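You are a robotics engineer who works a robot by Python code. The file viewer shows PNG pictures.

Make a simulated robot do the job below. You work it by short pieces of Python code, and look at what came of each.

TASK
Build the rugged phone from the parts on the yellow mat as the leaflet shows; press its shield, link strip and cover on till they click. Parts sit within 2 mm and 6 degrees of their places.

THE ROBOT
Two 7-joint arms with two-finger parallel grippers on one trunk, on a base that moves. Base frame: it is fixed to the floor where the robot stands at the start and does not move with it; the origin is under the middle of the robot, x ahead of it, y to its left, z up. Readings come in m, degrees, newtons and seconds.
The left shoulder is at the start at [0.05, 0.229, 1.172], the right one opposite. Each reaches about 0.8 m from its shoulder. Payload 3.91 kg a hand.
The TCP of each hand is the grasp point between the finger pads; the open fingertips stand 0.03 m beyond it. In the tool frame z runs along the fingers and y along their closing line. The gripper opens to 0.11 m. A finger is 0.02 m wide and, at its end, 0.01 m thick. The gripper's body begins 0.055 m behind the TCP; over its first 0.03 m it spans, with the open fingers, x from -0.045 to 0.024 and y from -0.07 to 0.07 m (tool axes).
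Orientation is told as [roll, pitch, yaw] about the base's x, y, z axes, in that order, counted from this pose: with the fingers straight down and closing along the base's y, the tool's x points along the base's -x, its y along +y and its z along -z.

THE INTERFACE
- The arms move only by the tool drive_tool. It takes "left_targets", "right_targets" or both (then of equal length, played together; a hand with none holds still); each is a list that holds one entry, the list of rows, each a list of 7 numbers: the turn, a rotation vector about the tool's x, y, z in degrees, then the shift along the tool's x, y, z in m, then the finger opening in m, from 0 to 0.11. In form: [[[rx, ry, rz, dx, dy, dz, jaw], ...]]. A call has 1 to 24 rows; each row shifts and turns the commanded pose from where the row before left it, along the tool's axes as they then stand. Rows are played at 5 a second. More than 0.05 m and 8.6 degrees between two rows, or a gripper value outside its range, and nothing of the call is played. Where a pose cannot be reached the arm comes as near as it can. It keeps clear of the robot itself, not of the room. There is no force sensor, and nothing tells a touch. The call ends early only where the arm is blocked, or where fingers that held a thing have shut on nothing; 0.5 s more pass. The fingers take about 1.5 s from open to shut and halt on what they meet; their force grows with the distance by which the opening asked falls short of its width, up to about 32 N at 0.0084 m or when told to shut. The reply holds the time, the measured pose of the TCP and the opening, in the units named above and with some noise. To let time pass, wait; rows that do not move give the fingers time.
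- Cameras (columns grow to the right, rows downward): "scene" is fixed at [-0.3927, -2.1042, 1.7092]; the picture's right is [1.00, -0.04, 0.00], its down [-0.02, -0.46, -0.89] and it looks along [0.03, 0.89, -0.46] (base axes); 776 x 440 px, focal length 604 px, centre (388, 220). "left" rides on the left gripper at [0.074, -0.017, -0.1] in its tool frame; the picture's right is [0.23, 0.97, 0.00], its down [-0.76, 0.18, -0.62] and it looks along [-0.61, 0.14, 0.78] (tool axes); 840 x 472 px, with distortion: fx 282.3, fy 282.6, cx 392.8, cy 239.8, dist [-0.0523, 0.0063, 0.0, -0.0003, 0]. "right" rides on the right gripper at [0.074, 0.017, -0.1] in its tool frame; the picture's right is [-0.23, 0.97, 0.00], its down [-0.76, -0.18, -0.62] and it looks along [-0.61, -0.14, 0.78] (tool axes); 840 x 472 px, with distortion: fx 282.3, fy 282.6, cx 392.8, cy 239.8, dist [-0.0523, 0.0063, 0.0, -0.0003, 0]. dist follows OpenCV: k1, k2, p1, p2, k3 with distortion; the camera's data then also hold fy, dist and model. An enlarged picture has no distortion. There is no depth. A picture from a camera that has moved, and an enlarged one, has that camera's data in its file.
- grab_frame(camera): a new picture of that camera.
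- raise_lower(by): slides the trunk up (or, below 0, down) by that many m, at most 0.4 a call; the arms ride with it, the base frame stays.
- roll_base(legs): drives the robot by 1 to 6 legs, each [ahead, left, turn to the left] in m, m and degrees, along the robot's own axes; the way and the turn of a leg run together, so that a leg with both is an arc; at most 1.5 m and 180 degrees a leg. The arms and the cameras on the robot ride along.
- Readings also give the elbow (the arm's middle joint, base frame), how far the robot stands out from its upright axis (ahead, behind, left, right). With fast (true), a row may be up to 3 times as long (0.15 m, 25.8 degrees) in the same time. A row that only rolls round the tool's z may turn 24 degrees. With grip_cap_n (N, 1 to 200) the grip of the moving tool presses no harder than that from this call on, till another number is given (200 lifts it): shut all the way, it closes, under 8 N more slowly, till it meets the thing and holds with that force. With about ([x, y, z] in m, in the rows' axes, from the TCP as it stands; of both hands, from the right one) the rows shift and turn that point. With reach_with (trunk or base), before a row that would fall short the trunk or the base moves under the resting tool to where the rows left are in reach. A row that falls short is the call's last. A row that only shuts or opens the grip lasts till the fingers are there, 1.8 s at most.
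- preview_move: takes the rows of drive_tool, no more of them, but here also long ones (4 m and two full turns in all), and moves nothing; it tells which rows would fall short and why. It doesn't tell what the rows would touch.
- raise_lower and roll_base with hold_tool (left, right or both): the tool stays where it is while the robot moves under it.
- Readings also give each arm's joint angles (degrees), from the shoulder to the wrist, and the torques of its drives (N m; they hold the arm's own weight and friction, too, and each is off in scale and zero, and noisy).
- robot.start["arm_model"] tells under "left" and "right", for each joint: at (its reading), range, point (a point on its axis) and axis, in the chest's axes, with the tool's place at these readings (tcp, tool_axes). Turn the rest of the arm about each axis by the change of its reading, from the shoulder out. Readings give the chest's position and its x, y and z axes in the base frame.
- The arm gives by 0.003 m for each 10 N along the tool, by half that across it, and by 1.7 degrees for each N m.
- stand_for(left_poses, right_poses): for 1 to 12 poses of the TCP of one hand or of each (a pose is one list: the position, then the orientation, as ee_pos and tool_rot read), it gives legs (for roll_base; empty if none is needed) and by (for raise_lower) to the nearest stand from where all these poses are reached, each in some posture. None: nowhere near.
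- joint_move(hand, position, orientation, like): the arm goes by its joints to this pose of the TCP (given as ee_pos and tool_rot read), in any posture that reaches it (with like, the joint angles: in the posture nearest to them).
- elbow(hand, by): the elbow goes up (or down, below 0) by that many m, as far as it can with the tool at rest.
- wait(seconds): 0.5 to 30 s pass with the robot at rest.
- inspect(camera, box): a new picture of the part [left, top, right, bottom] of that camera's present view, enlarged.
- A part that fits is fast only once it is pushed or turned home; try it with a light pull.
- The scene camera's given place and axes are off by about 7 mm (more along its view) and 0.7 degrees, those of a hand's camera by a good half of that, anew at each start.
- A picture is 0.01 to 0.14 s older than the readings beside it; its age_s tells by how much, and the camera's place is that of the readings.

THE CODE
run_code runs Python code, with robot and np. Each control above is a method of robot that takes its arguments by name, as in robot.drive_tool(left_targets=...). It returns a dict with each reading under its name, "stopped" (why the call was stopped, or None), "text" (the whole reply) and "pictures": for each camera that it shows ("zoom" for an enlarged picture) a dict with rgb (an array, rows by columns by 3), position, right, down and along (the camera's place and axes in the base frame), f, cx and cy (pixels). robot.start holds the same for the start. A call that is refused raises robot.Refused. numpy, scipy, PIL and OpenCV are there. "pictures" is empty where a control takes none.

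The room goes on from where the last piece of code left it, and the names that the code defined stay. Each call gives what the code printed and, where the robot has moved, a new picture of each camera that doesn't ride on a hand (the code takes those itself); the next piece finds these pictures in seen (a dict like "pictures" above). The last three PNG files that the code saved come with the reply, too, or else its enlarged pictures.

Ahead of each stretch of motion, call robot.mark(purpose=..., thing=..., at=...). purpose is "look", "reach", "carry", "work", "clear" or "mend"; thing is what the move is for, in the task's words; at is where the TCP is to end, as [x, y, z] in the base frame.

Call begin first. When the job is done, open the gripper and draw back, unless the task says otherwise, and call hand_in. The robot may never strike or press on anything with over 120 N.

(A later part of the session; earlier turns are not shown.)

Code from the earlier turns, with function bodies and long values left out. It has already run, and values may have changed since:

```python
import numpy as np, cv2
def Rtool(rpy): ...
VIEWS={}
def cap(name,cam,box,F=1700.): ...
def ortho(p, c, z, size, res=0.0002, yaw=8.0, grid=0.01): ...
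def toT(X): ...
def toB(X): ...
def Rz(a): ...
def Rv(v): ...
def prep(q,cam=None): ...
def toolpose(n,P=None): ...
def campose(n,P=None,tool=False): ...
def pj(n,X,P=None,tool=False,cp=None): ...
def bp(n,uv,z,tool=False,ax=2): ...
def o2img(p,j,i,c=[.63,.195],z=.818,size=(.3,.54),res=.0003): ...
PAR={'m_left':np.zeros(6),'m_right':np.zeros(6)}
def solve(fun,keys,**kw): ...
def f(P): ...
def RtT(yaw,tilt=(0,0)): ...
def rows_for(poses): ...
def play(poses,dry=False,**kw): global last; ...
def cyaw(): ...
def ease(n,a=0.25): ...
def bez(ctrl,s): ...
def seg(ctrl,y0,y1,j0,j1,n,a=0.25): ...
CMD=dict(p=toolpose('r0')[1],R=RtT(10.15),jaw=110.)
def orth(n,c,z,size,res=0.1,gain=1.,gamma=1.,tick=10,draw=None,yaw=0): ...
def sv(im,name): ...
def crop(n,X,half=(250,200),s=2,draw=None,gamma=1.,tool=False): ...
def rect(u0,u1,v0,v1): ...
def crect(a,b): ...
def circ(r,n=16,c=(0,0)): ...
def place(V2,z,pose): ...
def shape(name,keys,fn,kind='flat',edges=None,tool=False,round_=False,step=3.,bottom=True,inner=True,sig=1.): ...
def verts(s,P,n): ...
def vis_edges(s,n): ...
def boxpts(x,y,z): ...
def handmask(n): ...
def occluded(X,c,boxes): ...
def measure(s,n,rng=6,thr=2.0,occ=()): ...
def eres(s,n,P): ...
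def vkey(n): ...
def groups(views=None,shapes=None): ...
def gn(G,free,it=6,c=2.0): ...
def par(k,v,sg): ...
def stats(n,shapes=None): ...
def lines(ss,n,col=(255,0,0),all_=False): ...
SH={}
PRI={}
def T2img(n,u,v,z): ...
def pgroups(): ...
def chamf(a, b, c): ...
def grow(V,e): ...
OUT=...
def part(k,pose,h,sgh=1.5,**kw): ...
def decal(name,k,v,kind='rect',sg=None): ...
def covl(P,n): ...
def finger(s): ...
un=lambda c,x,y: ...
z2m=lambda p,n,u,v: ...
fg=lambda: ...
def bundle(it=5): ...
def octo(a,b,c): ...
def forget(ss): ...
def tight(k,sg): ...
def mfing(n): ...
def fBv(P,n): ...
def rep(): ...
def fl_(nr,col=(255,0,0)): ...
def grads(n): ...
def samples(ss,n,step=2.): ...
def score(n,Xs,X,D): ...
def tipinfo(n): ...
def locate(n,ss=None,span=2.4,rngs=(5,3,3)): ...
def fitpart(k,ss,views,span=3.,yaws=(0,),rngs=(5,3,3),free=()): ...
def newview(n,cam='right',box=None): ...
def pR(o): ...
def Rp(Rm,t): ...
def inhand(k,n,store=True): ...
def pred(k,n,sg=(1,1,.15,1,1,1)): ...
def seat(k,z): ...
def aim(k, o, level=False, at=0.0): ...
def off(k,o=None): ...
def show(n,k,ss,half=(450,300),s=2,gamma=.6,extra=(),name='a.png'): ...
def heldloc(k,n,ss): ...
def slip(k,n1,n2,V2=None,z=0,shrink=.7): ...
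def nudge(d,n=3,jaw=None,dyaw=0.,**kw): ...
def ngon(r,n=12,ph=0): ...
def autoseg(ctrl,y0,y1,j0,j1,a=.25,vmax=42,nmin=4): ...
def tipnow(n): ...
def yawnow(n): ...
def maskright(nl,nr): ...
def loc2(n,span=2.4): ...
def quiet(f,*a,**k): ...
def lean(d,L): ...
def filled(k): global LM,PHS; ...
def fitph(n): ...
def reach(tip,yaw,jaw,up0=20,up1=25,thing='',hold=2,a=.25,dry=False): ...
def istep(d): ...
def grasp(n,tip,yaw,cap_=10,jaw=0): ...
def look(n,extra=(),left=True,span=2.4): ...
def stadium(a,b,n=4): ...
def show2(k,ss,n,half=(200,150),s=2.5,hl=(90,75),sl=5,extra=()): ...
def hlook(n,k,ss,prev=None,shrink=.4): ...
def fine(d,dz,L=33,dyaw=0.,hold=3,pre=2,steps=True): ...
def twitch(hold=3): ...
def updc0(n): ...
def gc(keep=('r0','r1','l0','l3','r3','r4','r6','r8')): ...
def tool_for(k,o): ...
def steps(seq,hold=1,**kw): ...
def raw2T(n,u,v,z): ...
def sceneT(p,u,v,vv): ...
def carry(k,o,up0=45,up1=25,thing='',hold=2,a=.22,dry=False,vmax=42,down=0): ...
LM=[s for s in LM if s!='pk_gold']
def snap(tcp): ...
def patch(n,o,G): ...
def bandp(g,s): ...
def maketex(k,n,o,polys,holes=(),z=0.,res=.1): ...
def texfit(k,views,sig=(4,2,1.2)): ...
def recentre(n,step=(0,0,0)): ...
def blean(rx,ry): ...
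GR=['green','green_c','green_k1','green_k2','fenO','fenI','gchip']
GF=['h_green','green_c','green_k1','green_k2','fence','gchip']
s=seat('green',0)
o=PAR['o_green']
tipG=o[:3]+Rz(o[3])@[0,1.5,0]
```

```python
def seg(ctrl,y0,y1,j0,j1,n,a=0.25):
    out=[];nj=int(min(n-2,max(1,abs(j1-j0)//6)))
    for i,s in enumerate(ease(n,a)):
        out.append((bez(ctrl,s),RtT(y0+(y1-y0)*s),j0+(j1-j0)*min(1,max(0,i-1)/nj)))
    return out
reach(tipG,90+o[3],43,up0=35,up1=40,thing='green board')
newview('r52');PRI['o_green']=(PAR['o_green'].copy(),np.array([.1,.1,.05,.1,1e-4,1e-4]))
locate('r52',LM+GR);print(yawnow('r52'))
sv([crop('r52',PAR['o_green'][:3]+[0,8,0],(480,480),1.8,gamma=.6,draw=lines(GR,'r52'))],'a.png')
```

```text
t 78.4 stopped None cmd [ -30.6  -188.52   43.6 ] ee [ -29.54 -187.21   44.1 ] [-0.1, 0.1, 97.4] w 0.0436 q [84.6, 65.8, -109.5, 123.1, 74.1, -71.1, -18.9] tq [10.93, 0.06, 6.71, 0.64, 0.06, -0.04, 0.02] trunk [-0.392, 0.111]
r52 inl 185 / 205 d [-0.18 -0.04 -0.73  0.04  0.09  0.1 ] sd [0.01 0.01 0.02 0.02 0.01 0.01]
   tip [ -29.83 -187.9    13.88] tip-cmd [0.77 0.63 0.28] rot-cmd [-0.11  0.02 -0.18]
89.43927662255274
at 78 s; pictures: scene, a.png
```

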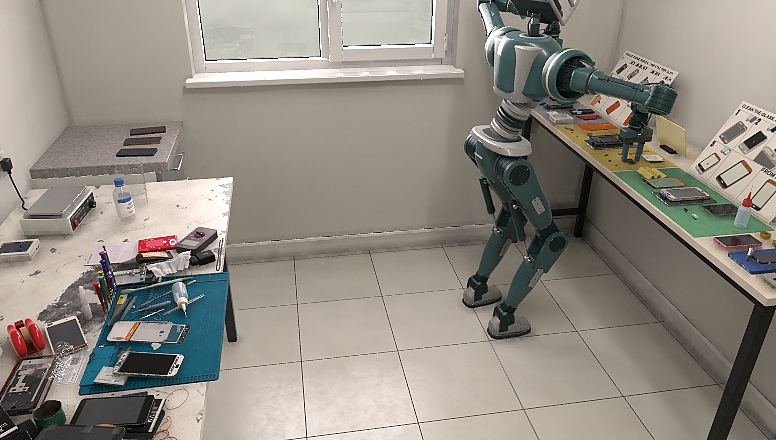

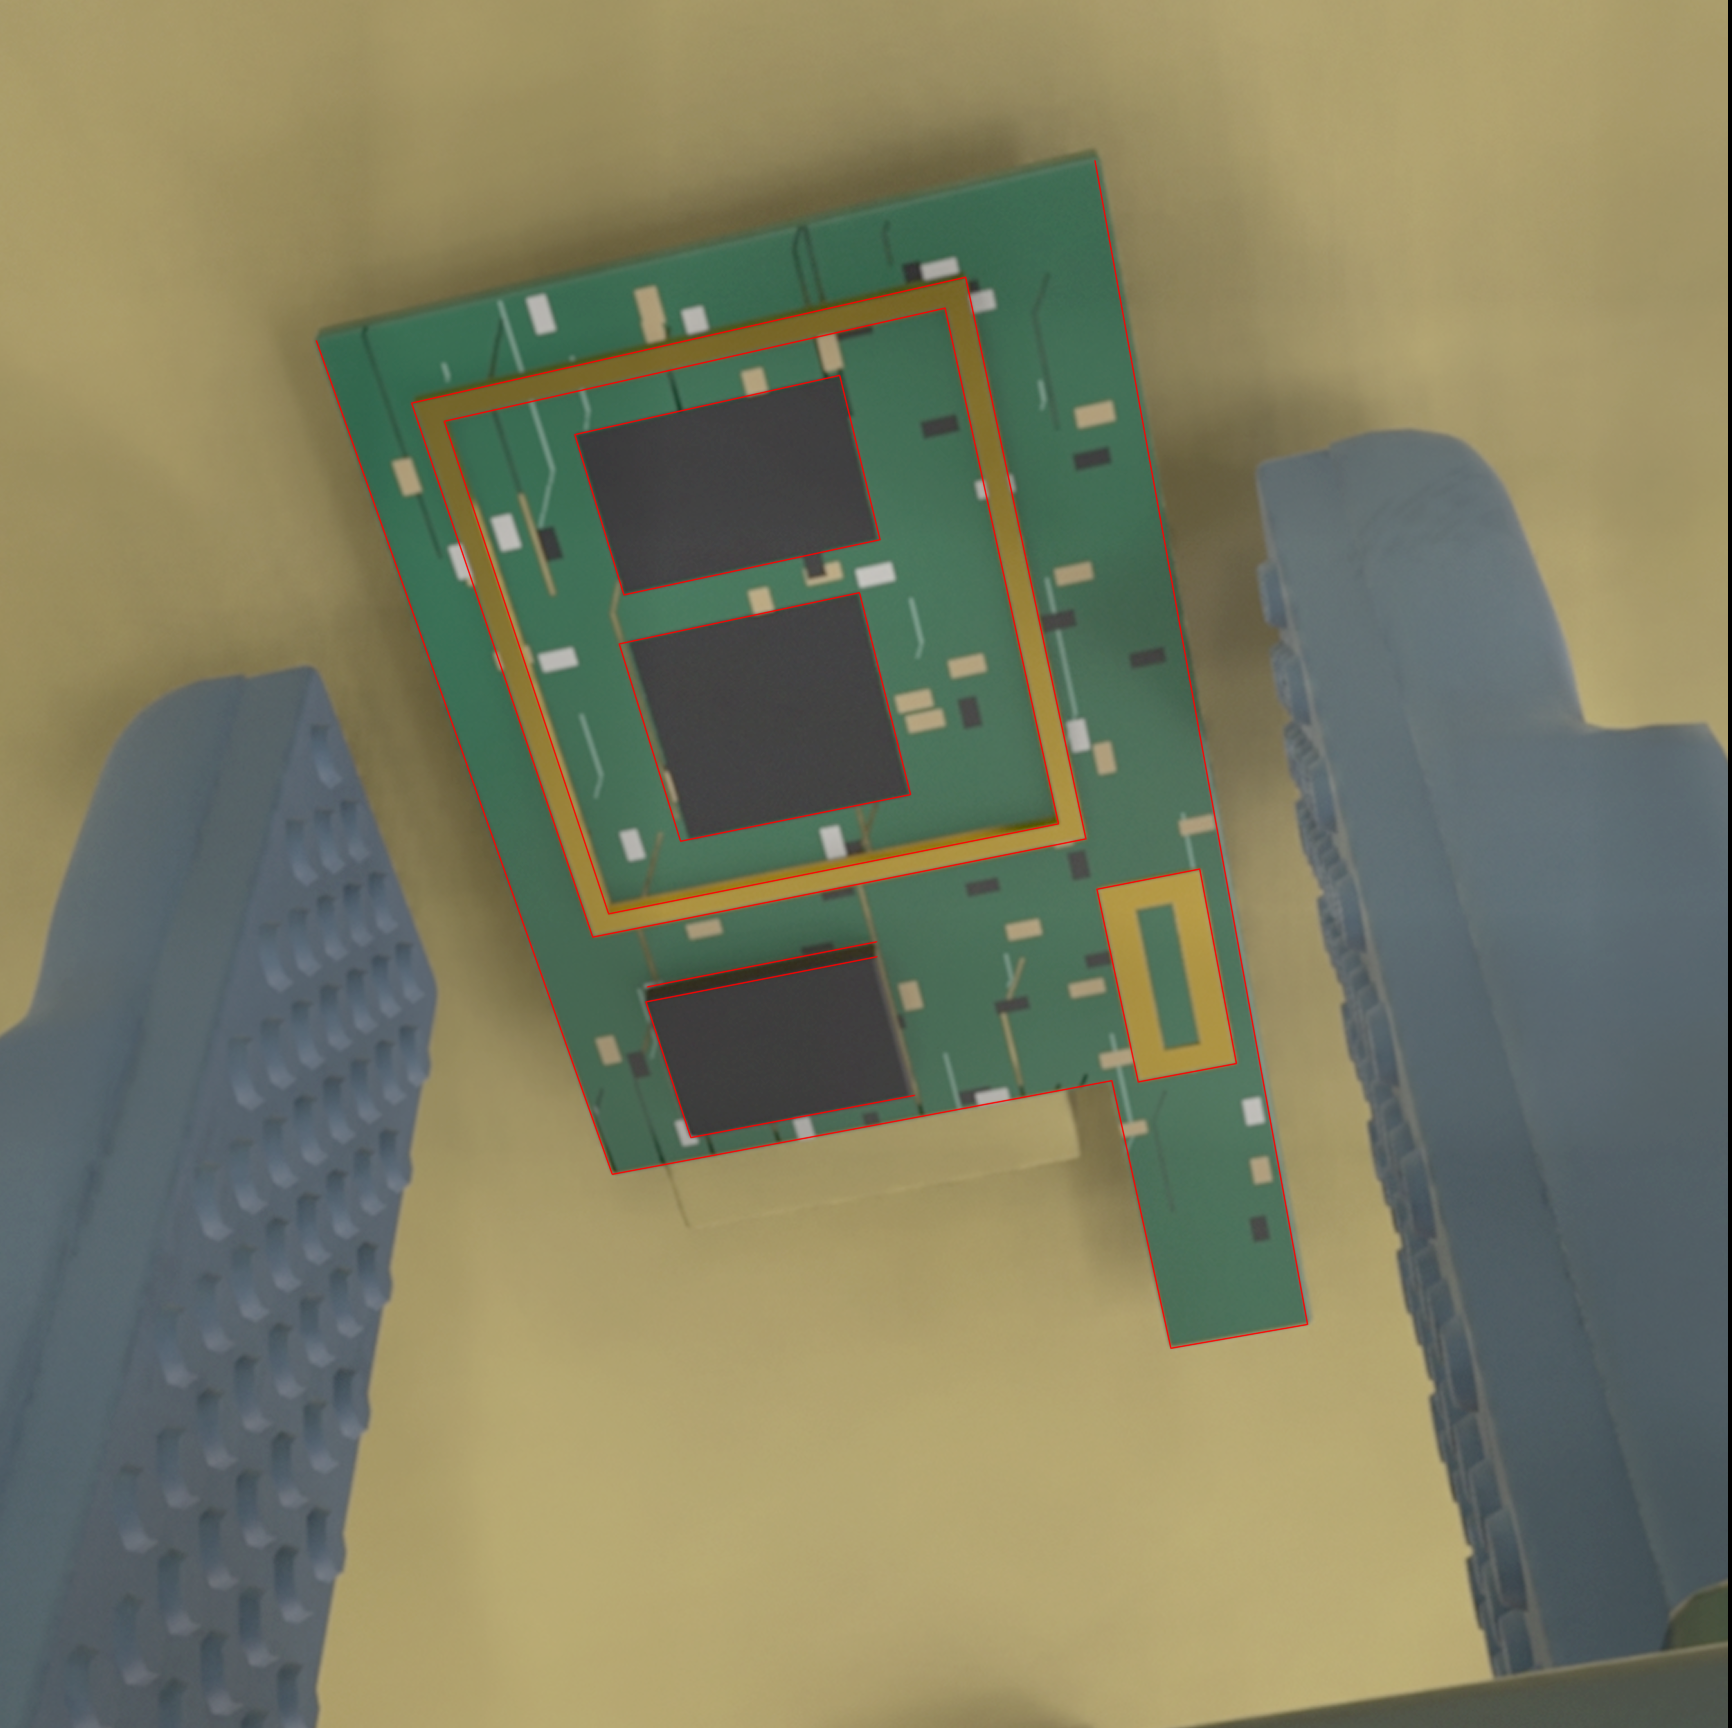

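```python
fitpart('green',GR,['r52','r44','r45','r0','r8'],span=0,rngs=(3,3),free=GF+['v_r52']);tipinfo('r52')
f=PAR['fence'];g=PAR['gchip']
def ring(c,a,b,w):
    return [rect(-a/2-w,a/2+w,s*b/2-w,s*b/2+w)+c for s in(-1,1)]+[rect(s*a/2-w,s*a/2+w,-b/2-w,b/2+w)+c for s in(-1,1)]
maketex('green','r52',PAR['o_green'],[grow(OUT['green'],-1.)],holes=ring(f[:2],f[3]-1.2,f[4]-1.2,1.7)+[crect(g[3]+3,g[4]+3)+g[:2]],z=.08)
play([(CMD['p'],CMD['R'],0)],grip_cap_n=10)
newview('r53');PAR['v_r53']=PAR['v_r52'].copy();st=locate('r53',LM,span=0);print(st)
par('o_green',PAR['o_green'],(1,1,1,2,3,3));texfit('green',['r53'],sig=(8,4,2,1.2));fitpart('green',GR,['r53'],span=0,rngs=(3,3));inhand('green','r53')
sv([crop('r53',PAR['o_green'][:3]+[0,8,0],(480,480),1.5,gamma=.6,draw=lines(GR,'r53'))],'a.png')
```

```text
green [ -30.45 -189.6    15.35   -0.38    0.      0.  ] sd [0.01 0.01 0.01 0.01 0.   0.  ] [{'green': (41, 51), 'green_c': (8, 8), 'green_k1': (11, 12), 'green_k2': (10, 10), 'fenO': (31, 32), 'fenI': (28, 30), 'gchip': (11, 11)}, {'green': (41, 49), 'green_c': (6, 6), 'green_k1': (12, 12), 'green_k2': (9, 10), 'fenO': (31, 32), 'fenI': (37, 38), 'gchip': (14, 15)}, {'green': (43, 53), 'green_c': (8, 8), 'green_k1': (12, 12), 'green_k2': (9, 10), 'fenO': (32, 32), 'fenI': (37, 38), 'gchip': (14, 15)}, {'green': (31, 31), 'green_c': (8, 8), 'green_k1': (8, 12), 'green_k2': (9, 10), 'fenO': (30, 32), 'fenI': (25, 30), 'gchip': (5, 5)}, {'green': (26, 27), 'green_c': (6, 6), 'gchip': (2, 2)}] {'h_green': array([ 1.29, -0.16]), 'green_c': array([-13.59,  18.02,   0.17,   5.15,  12.15]), 'green_k1': array([ 2.65, -0.97,  0.08, 11.53, 11.1 ]), 'green_k2': array([  1.42, -12.99,   0.12,  12.11,   8.12]), 'fence': array([ 1.44, -5.99,  0.92, 24.96, 28.93,  1.13]), 'gchip': array([ 6.33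, 17.03,  1.32, 11.99,  8.85]), 'v_r52': array([-0.2 , -0.03, -0.78,  0.08,  0.05,  0.09])}
   tip [ -29.83 -187.87   13.83] tip-cmd [0.78 0.66 0.23] rot-cmd [-0.07 -0.02 -0.2 ]
t 79.6 stopped None cmd [ -30.6  -188.52   43.6 ] ee [ -29.54 -187.21   44.2 ] [-0.1, 0.1, 97.4] w 0.0346 q [84.6, 65.8, -109.5, 123.1, 74.1, -71.1, -18.9] tq [10.82, 0.01, 6.68, 0.4, 0.02, -0.01, 0.0] trunk [-0.392, 0.111]
r53 inl 46 / 51 d [-0.35  0.02 -0.83  0.04  0.03  0.06] sd [0.04 0.03 0.03 0.04 0.02 0.01]
   tip [ -29.98 -187.82   13.84] tip-cmd [0.63 0.7  0.24] rot-cmd [-0.1  -0.04 -0.22]
{'mat': (34, 35), 'pC': (10, 10), 'pD': (2, 6)}
green tex [ -29.97 -189.52   15.36   -0.86   -0.     -0.14] sd [0.   0.   0.01 0.   0.01 0.01] cc [0.99]
green [ -29.97 -189.53   15.39   -0.86   -0.03   -0.13] sd [0.01 0.02 0.05 0.02 0.04 0.07] [{'green': (36, 43), 'green_c': (8, 8), 'green_k1': (11, 12), 'green_k2': (10, 10), 'fenO': (31, 32), 'fenI': (28, 30), 'gchip': (11, 11)}] {}
   in hand [  1.71  -0.02  -1.55 -90.26  -0.09  -0.08]
at 80 s; pictures: scene, a.png
```

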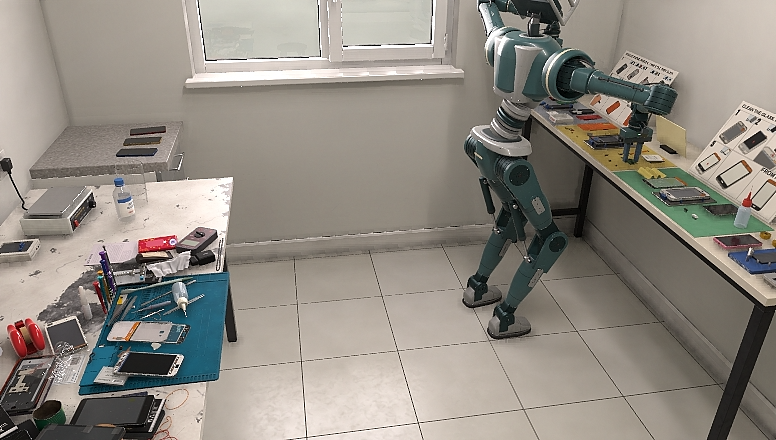

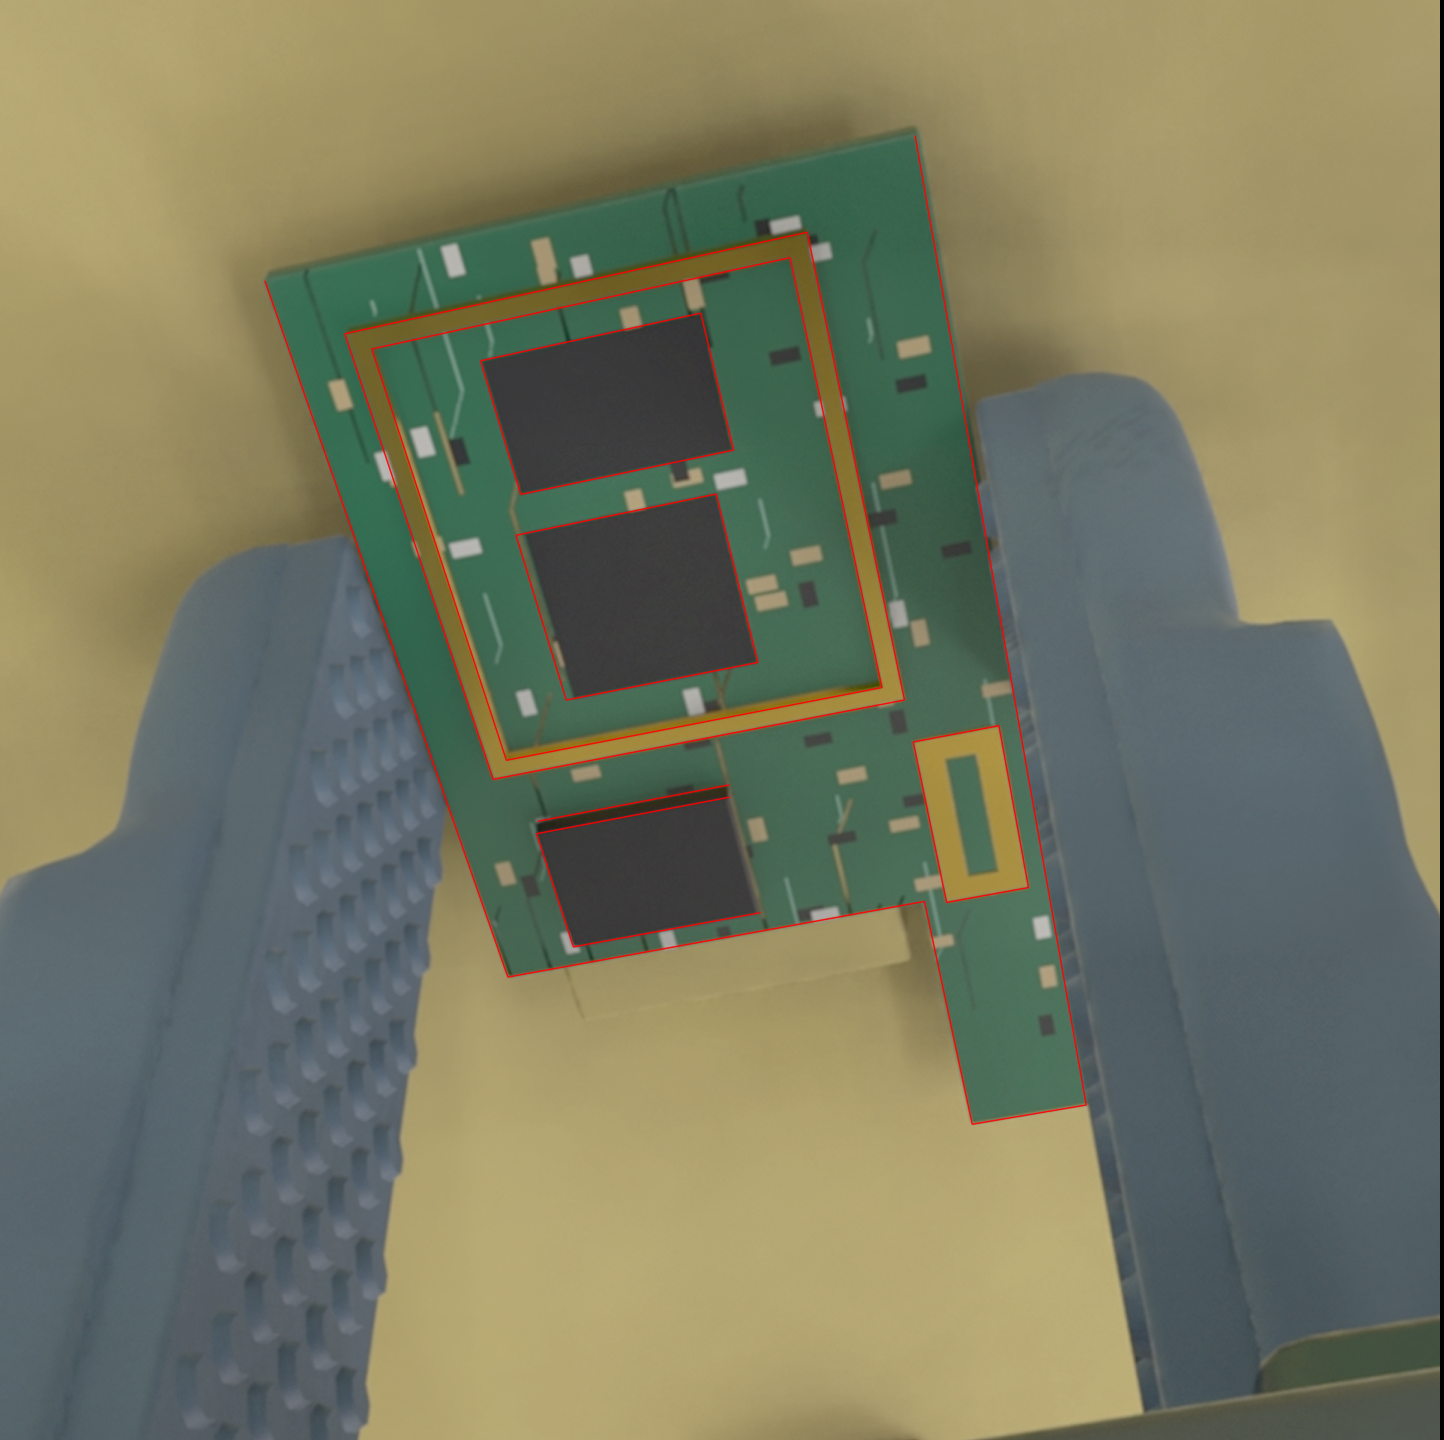

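```python
carry('green',seat('green',4.6),up0=55,up1=30,thing='green board',dry=True,hold=3)
carry('green',seat('green',4.6),up0=55,up1=30,thing='green board',hold=3)
gc(keep=('r0','r1','l0','l3','r3','r4','r6','r8','rs','r52','r51'))
hlook('r54','green',['green'],prev='r53');texfit('green',['r54']);off('green')
sv([crop('r54',PAR['o_green'][:3]+[0,8,0],(480,480),1.5,gamma=.6,draw=lines(GR,'r54')+lines(['pk_green'],'r54',(0,255,0)))],'a.png')
```

```text
want [672.81 200.97 880.26] 89.81502198299263
[[ -30.6 -188.5   46.9   89.6    0. ]
 [ -30.3 -187.7   56.1   89.6    0. ]
 [ -27.3 -180.2   69.1   89.7    0. ]
 [ -19.8 -160.9   79.3   89.7    0. ]
 [  -8.  -130.9   85.5   89.7    0. ]
 [   6.2  -94.5   87.9   89.7    0. ]
 [  20.5  -58.1   86.7   89.7    0. ]
 [  32.2  -28.1   82.7   89.8    0. ]
 [  39.8   -8.8   76.6   89.8    0. ]
 [  42.7   -1.3   70.1   89.8    0. ]
 [  43.1   -0.5   66.2   89.8    0. ]
 [  43.1   -0.5   65.    89.8    0. ]
 [  43.1   -0.5   65.    89.8    0. ]
 [  43.1   -0.5   65.    89.8    0. ]
 [  43.1   -0.5   65.    89.8    0. ]]
every row is in reach
want [672.81 200.97 880.26] 89.81502198299263
t 82.7 stopped None cmd [43.06 -0.48 64.96] ee [42.51  0.69 66.7 ] [0.1, -0.2, 97.9] w 0.0343 q [86.0, 28.7, -103.0, 96.5, 84.8, -75.4, -10.9] tq [17.32, -0.15, 7.9, -0.27, 0.05, -0.02, 0.0] trunk [-0.392, 0.111]
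   ph [-6.19  8.6  32.2  -0.43]
r54 inl 289 / 292 d [ 0.3  -0.27 -0.08  0.08 -0.01 -0.04] sd [0.01 0.01 0.01 0.01 0.01 0.  ]
   tip [42.25  0.24 36.87] tip-cmd [-0.82  0.72  1.91] rot-cmd [0.27 0.11 0.06]
   base [671.88 200.99 881.87] cmd [672.71 200.52 879.96] act-aim [-1.12 -0.01  1.87]
   slip (part axes) [ 0.   -0.01] rot 0.01 cc 0.9
   bottom centre - seat [-0.97  0.26  4.92] top [-0.97  0.25  6.2 ] yaw 0.04 tilt [0.34 0.02]
green tex [42.27 -1.47 38.37 -0.38  0.36  0.02] sd [0.   0.01 0.02 0.01 0.02 0.02] cc [0.94]
   bottom centre - seat [-0.97  0.27  4.88] top [-0.97  0.26  6.17] yaw 0.05 tilt [0.36 0.02]
at 83 s; pictures: scene, a.png
```

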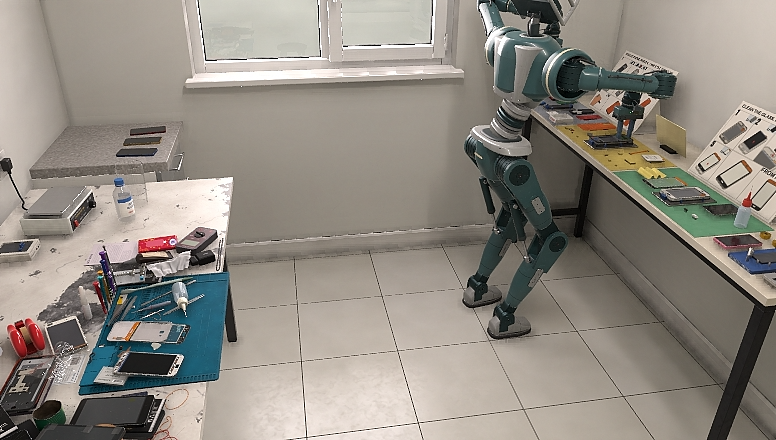

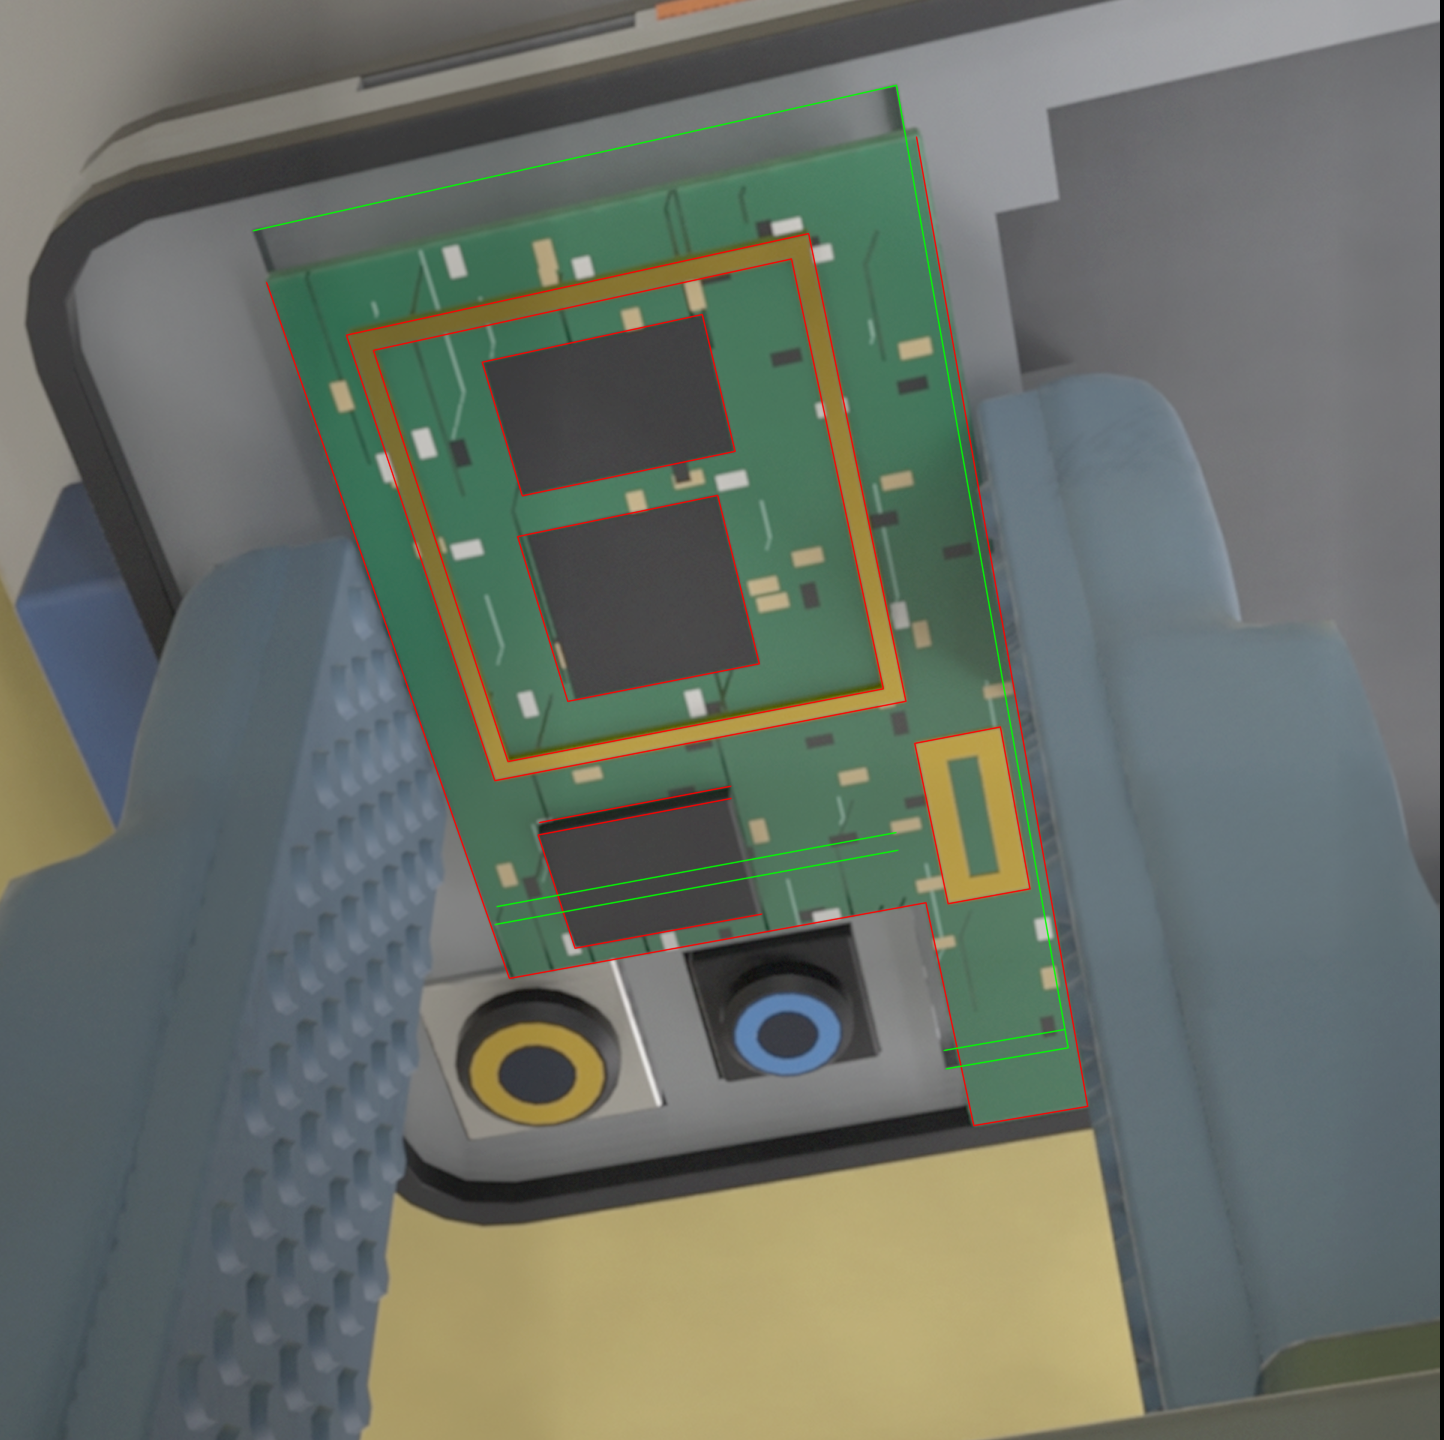

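```python
steps([(.4,-.12,-1.5),(0,0,-1.6)],hold=2)
hlook('r55','green',['green'],prev='r54');texfit('green',['r55']);off('green');sv([crop('r55',PAR['o_green'][:3]+[0,8,0],(480,480),1,gamma=.6)],'a.png')
```

```text
t 83.6 stopped None cmd [43.44 -0.65 61.86] ee [43.09 -0.2  63.3 ] [0.1, -0.2, 97.9] w 0.0343 q [85.6, 28.6, -103.1, 96.0, 84.5, -75.1, -11.1] tq [16.48, -1.2, 8.02, -0.37, 0.05, -0.02, 0.0] trunk [-0.392, 0.111]
   ph [-6.19  8.61 32.2  -0.42]
r55 inl 281 / 283 d [ 0.06  0.35 -0.37  0.03 -0.02  0.  ] sd [0.01 0.01 0.01 0.01 0.01 0.  ]
   tip [43.44 -0.05 33.02] tip-cmd [0.   0.6  1.16] rot-cmd [0.27 0.1  0.05]
   base [673.1  200.87 878.02] cmd [673.11 200.4  876.86] act-aim [ 0.1  -0.13  1.02]
   slip (part axes) [-0.  0.] rot 0.0 cc 0.99
   bottom centre - seat [ 0.23 -0.05  1.06] top [ 0.23 -0.06  2.35] yaw 0.01 tilt [0.34 0.01]
green tex [43.46 -1.76 34.52 -0.4   0.37  0.01] sd [0.   0.01 0.02 0.01 0.02 0.02] cc [0.94]
   bottom centre - seat [ 0.23 -0.04  1.03] top [ 0.23 -0.05  2.31] yaw 0.02 tilt [0.37 0.01]
at 84 s; pictures: scene, a.png
```

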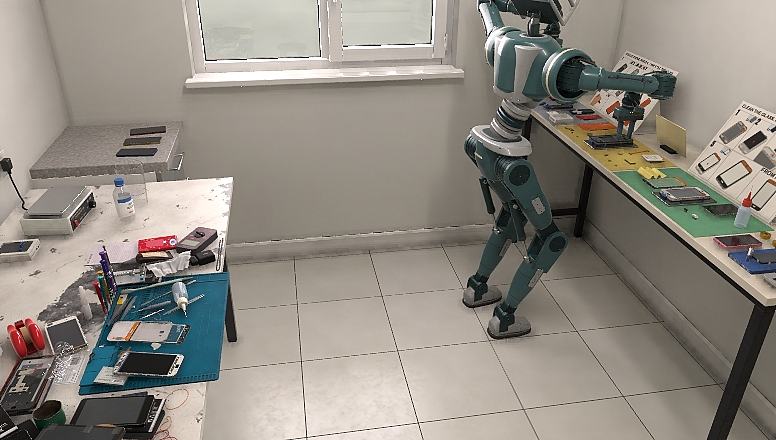

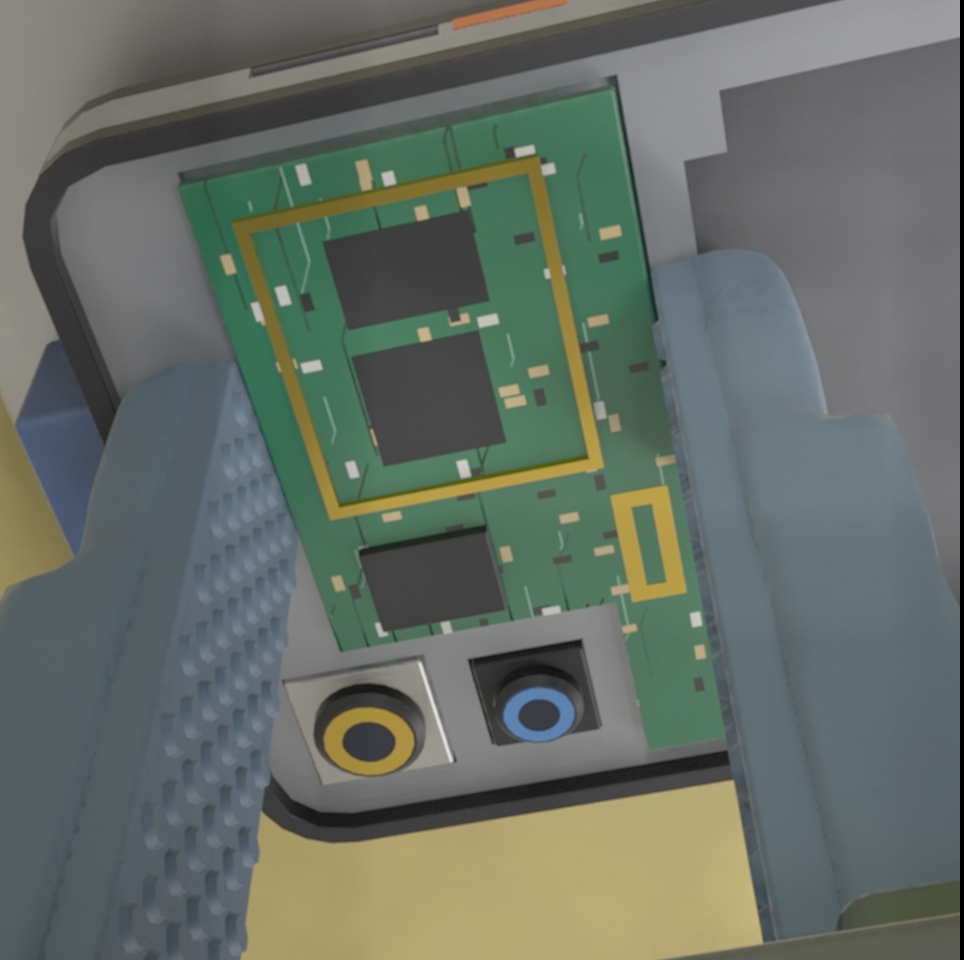

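```python
robot.mark(purpose='clear',thing='green board',at=list(toB(CMD['p'])))
play([(CMD['p'],CMD['R'],37.6)])
newview('r56');quiet(locate,'r56',LM);fitph('r56');locate('r56',LM,span=0,rngs=(3,))
par('o_green',seat('green',-.8),(1,1,1,2,3,3));texfit('green',['r56'],sig=(8,4,2,1.2));off('green')
sv([crop('r56',PAR['o_green'][:3]+[0,0,0],(480,480),1.6,gamma=.6)],'a.png')
```

```text
t 84.2 stopped None cmd [43.44 -0.65 61.86] ee [42.99 -0.19 63.3 ] [0.1, -0.2, 97.9] w 0.0376 q [85.6, 28.6, -103.1, 96.0, 84.5, -75.1, -11.2] tq [16.64, -0.64, 8.0, -0.41, 0.03, -0.03, 0.0] trunk [-0.392, 0.111]
   ph [-6.19  8.6  32.2  -0.44]
r56 inl 319 / 334 d [ 0.06  0.36 -0.39  0.03 -0.02  0.01] sd [0.01 0.01 0.01 0.01 0.01 0.  ]
   tip [43.39  0.01 33.  ] tip-cmd [-0.05  0.67  1.14] rot-cmd [0.27 0.1  0.05]
green tex [43.37 -1.71 31.41 -0.38  0.03 -0.01] sd [0.   0.01 0.02 0.01 0.02 0.02] cc [0.93]
   bottom centre - seat [ 0.14  0.03 -2.08] top [ 0.14  0.03 -0.79] yaw 0.06 tilt [ 0.03 -0.01]
at 84 s; pictures: scene, a.png
```

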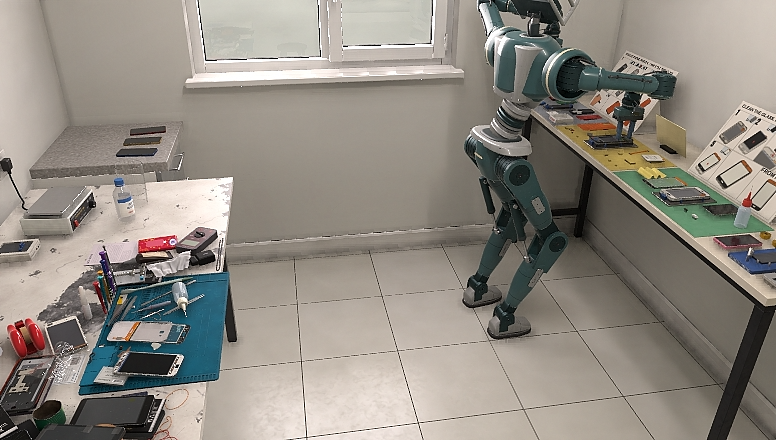

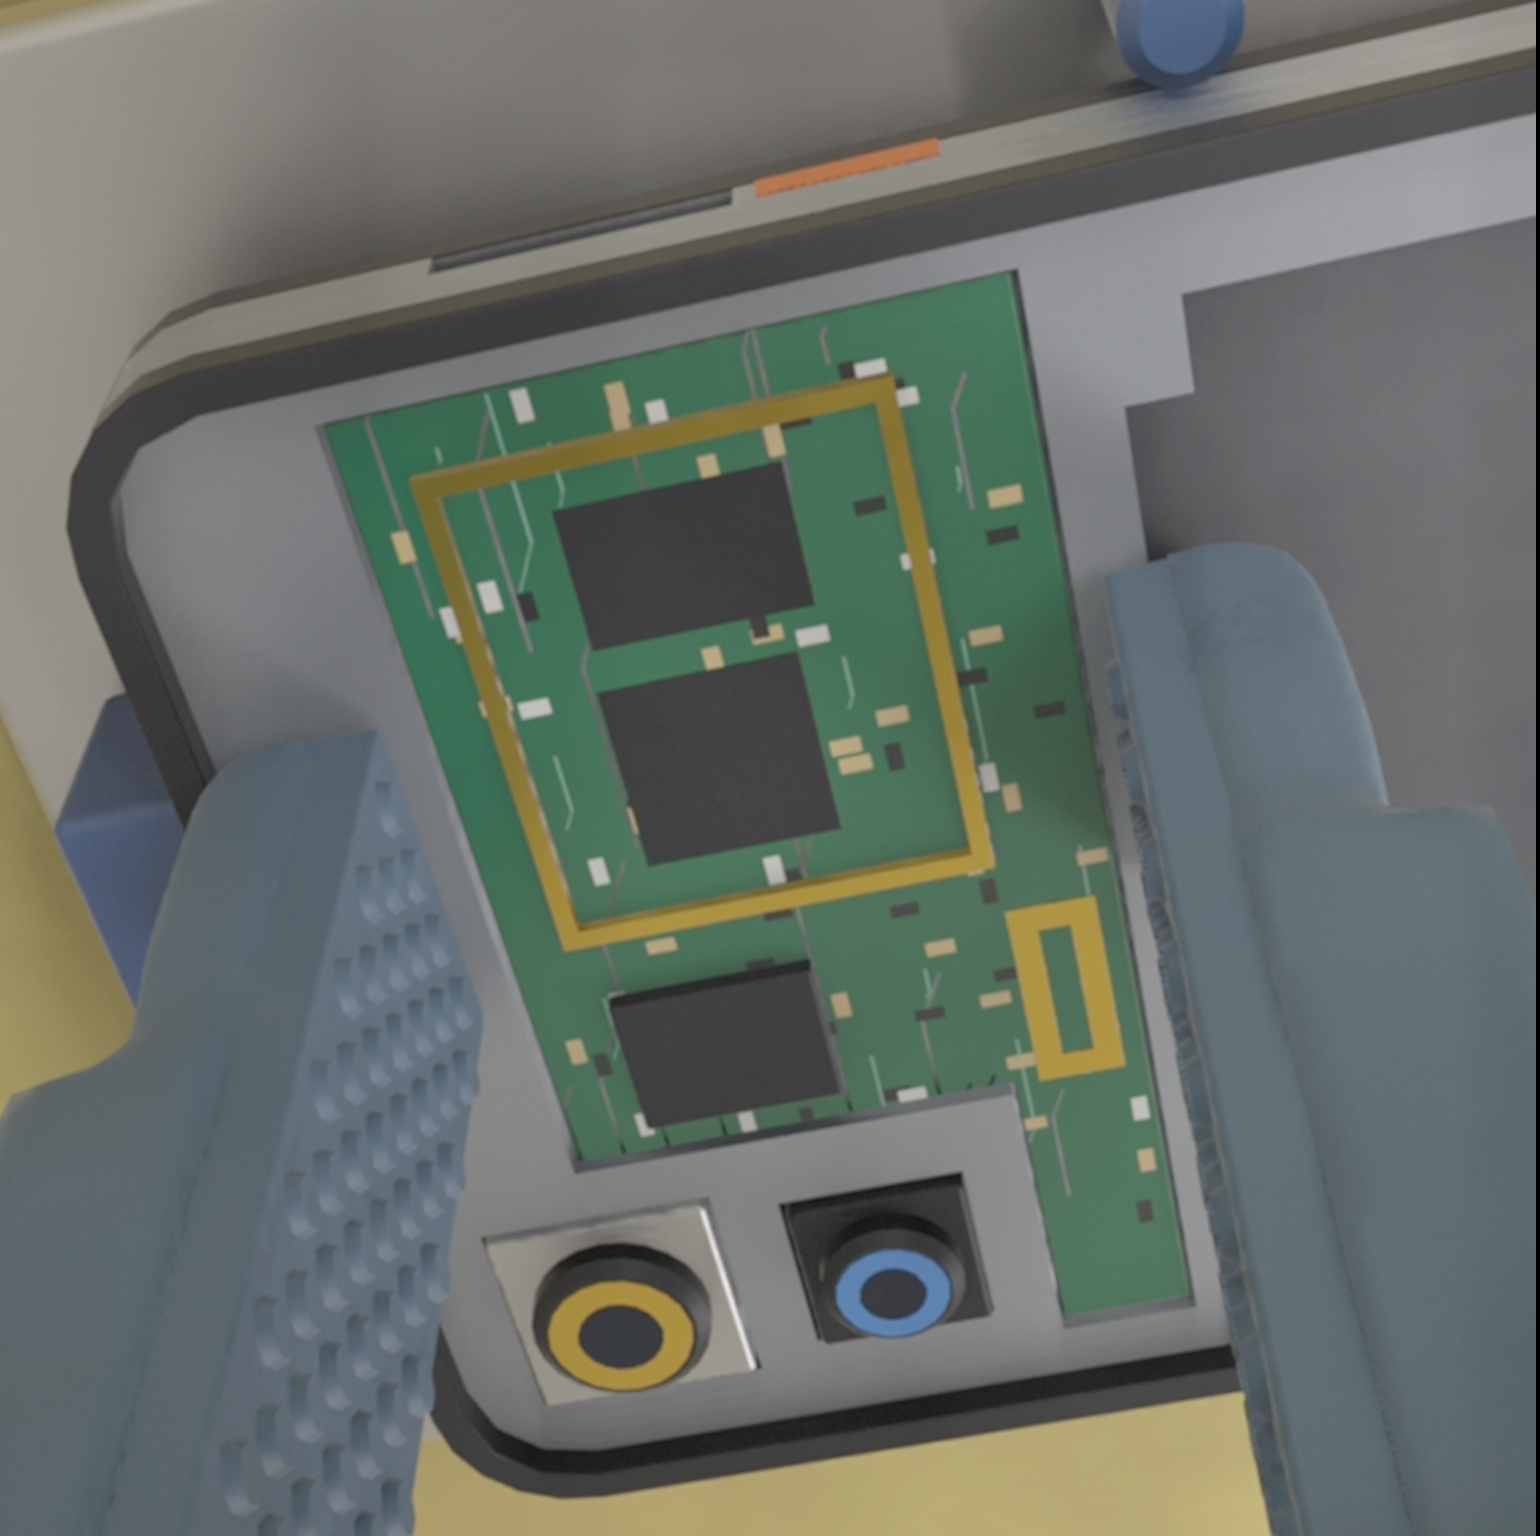

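```python
filled('green')
KEEP=('r0','r1','l0','l3','r3','r4','r6','r8','rs','r52','r51','r56')
newview('l56','left');PAR['v_l56']=PAR['v_l3'].copy()
ims=[orth(n,(-43,117.5),16.6,(50,48),res=.1,gamma=.7) for n in ['r0','r1','r3','r4']]
ims2=[orth(n,(-43,117.5),16.6,(50,48),res=.1,gamma=.7) for n in ['r8','l56','r51','r56']]
sv(np.vstack([np.hstack(ims),np.hstack(ims2)]),'a.png')
```

```text
at 84 s; pictures: a.png
```

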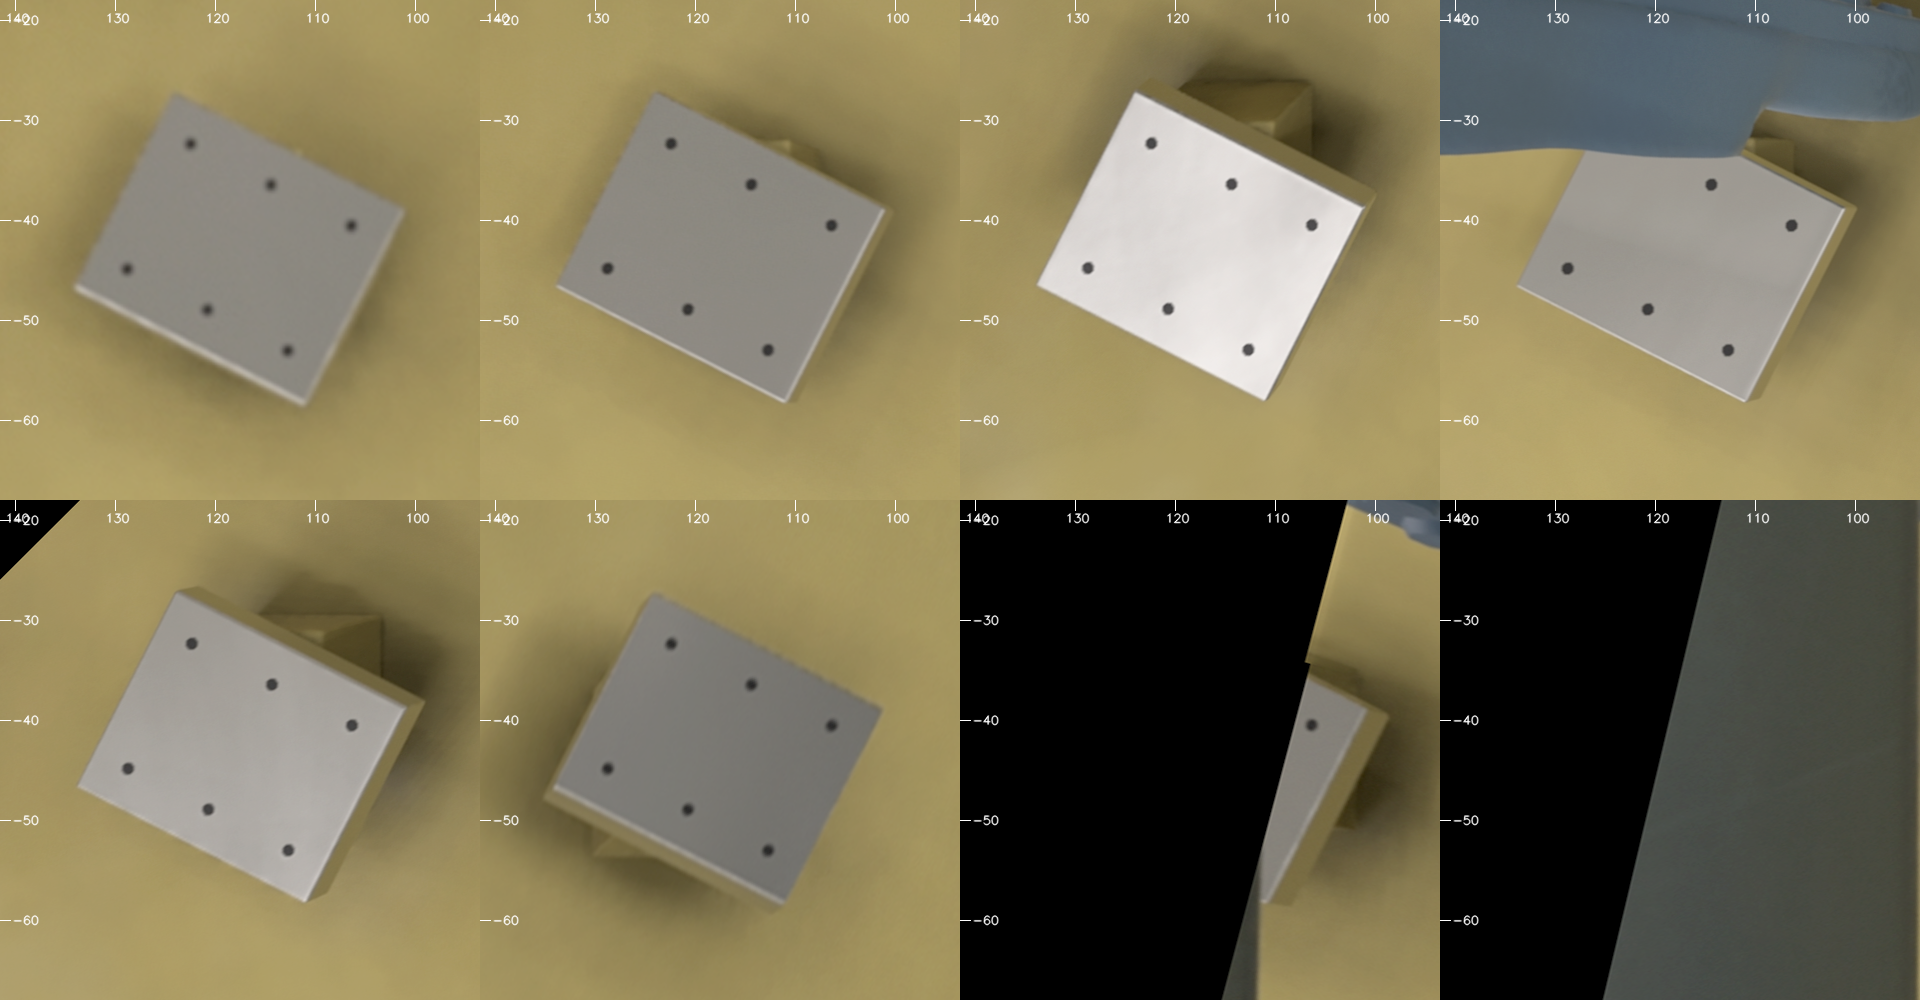

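```python
OUT['shd']=crect(22,26);part('shd',(-42.7,117.5,16.6,-27),2.5,.3)
par('shd_d',[7,9,.6,0.03],[.2,.2,.2,.02]);SD=['shd']
for i in(-1,1):
    for j in(-1,0,1):
        nm='shd_%d%d'%(i+1,j+1);SD.append(nm)
        shape(nm,['shd_d','o_shd'],lambda P,n,i=i,j=j:(place(circ(P['shd_d'][2],8,(i*P['shd_d'][0],j*P['shd_d'][1])),P['shd_d'][3],P['o_shd']),None),round_=True)
fitpart('shd',SD,['r3','r8','r1','r4','r0'],span=1,yaws=(-1,0,1),rngs=(4,3,3),free=['h_shd','shd_d'])
o=PAR['o_shd'];tipS=np.r_[o[:2],14.7]
reach(tipS,90+o[3],31,up0=35,up1=35,thing='shield',dry=True)
show('r8','shd',SD,half=(200,150),s=3)
```

```text
shd [-42.67 117.62  16.5  -26.99   0.     0.  ] sd [0.   0.01 0.01 0.02 0.   0.  ] [{'shd': (25, 32), 'shd_00': (8, 8), 'shd_01': (8, 8), 'shd_02': (8, 8), 'shd_20': (8, 8), 'shd_21': (8, 8), 'shd_22': (8, 8)}, {'shd': (36, 44), 'shd_00': (8, 8), 'shd_01': (8, 8), 'shd_02': (8, 8), 'shd_20': (8, 8), 'shd_21': (8, 8), 'shd_22': (8, 8)}, {'shd': (21, 28), 'shd_00': (8, 8), 'shd_01': (8, 8), 'shd_02': (8, 8), 'shd_20': (8, 8), 'shd_21': (8, 8), 'shd_22': (8, 8)}, {'shd': (18, 23), 'shd_00': (8, 8), 'shd_01': (8, 8), 'shd_02': (8, 8), 'shd_20': (8, 8)}, {'shd': (16, 16), 'shd_00': (8, 8), 'shd_01': (8, 8), 'shd_02': (8, 8), 'shd_20': (8, 8), 'shd_21': (8, 8), 'shd_22': (8, 8)}] {'h_shd': array([ 2.42, -0.08]), 'shd_d': array([7.  , 9.  , 0.57, 0.02])}
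[[ 42.6   0.5  67.2  88.7  37.6]
 [ 32.1  14.9  77.4  85.3  37.6]
 [  8.3  47.4  80.7  80.9  31. ]
 [-15.9  80.4  76.1  76.4  31. ]
 [-33.2 104.1  67.1  71.9  31. ]
 [-41.4 115.3  56.   67.5  31. ]
 [-42.8 117.2  47.3  64.1  31. ]
 [-42.8 117.2  44.4  63.   31. ]
 [-42.8 117.2  44.4  63.   31. ]
 [-42.8 117.2  44.4  63.   31. ]]
every row is in reach
at 84 s; pictures: scene, a.png
```

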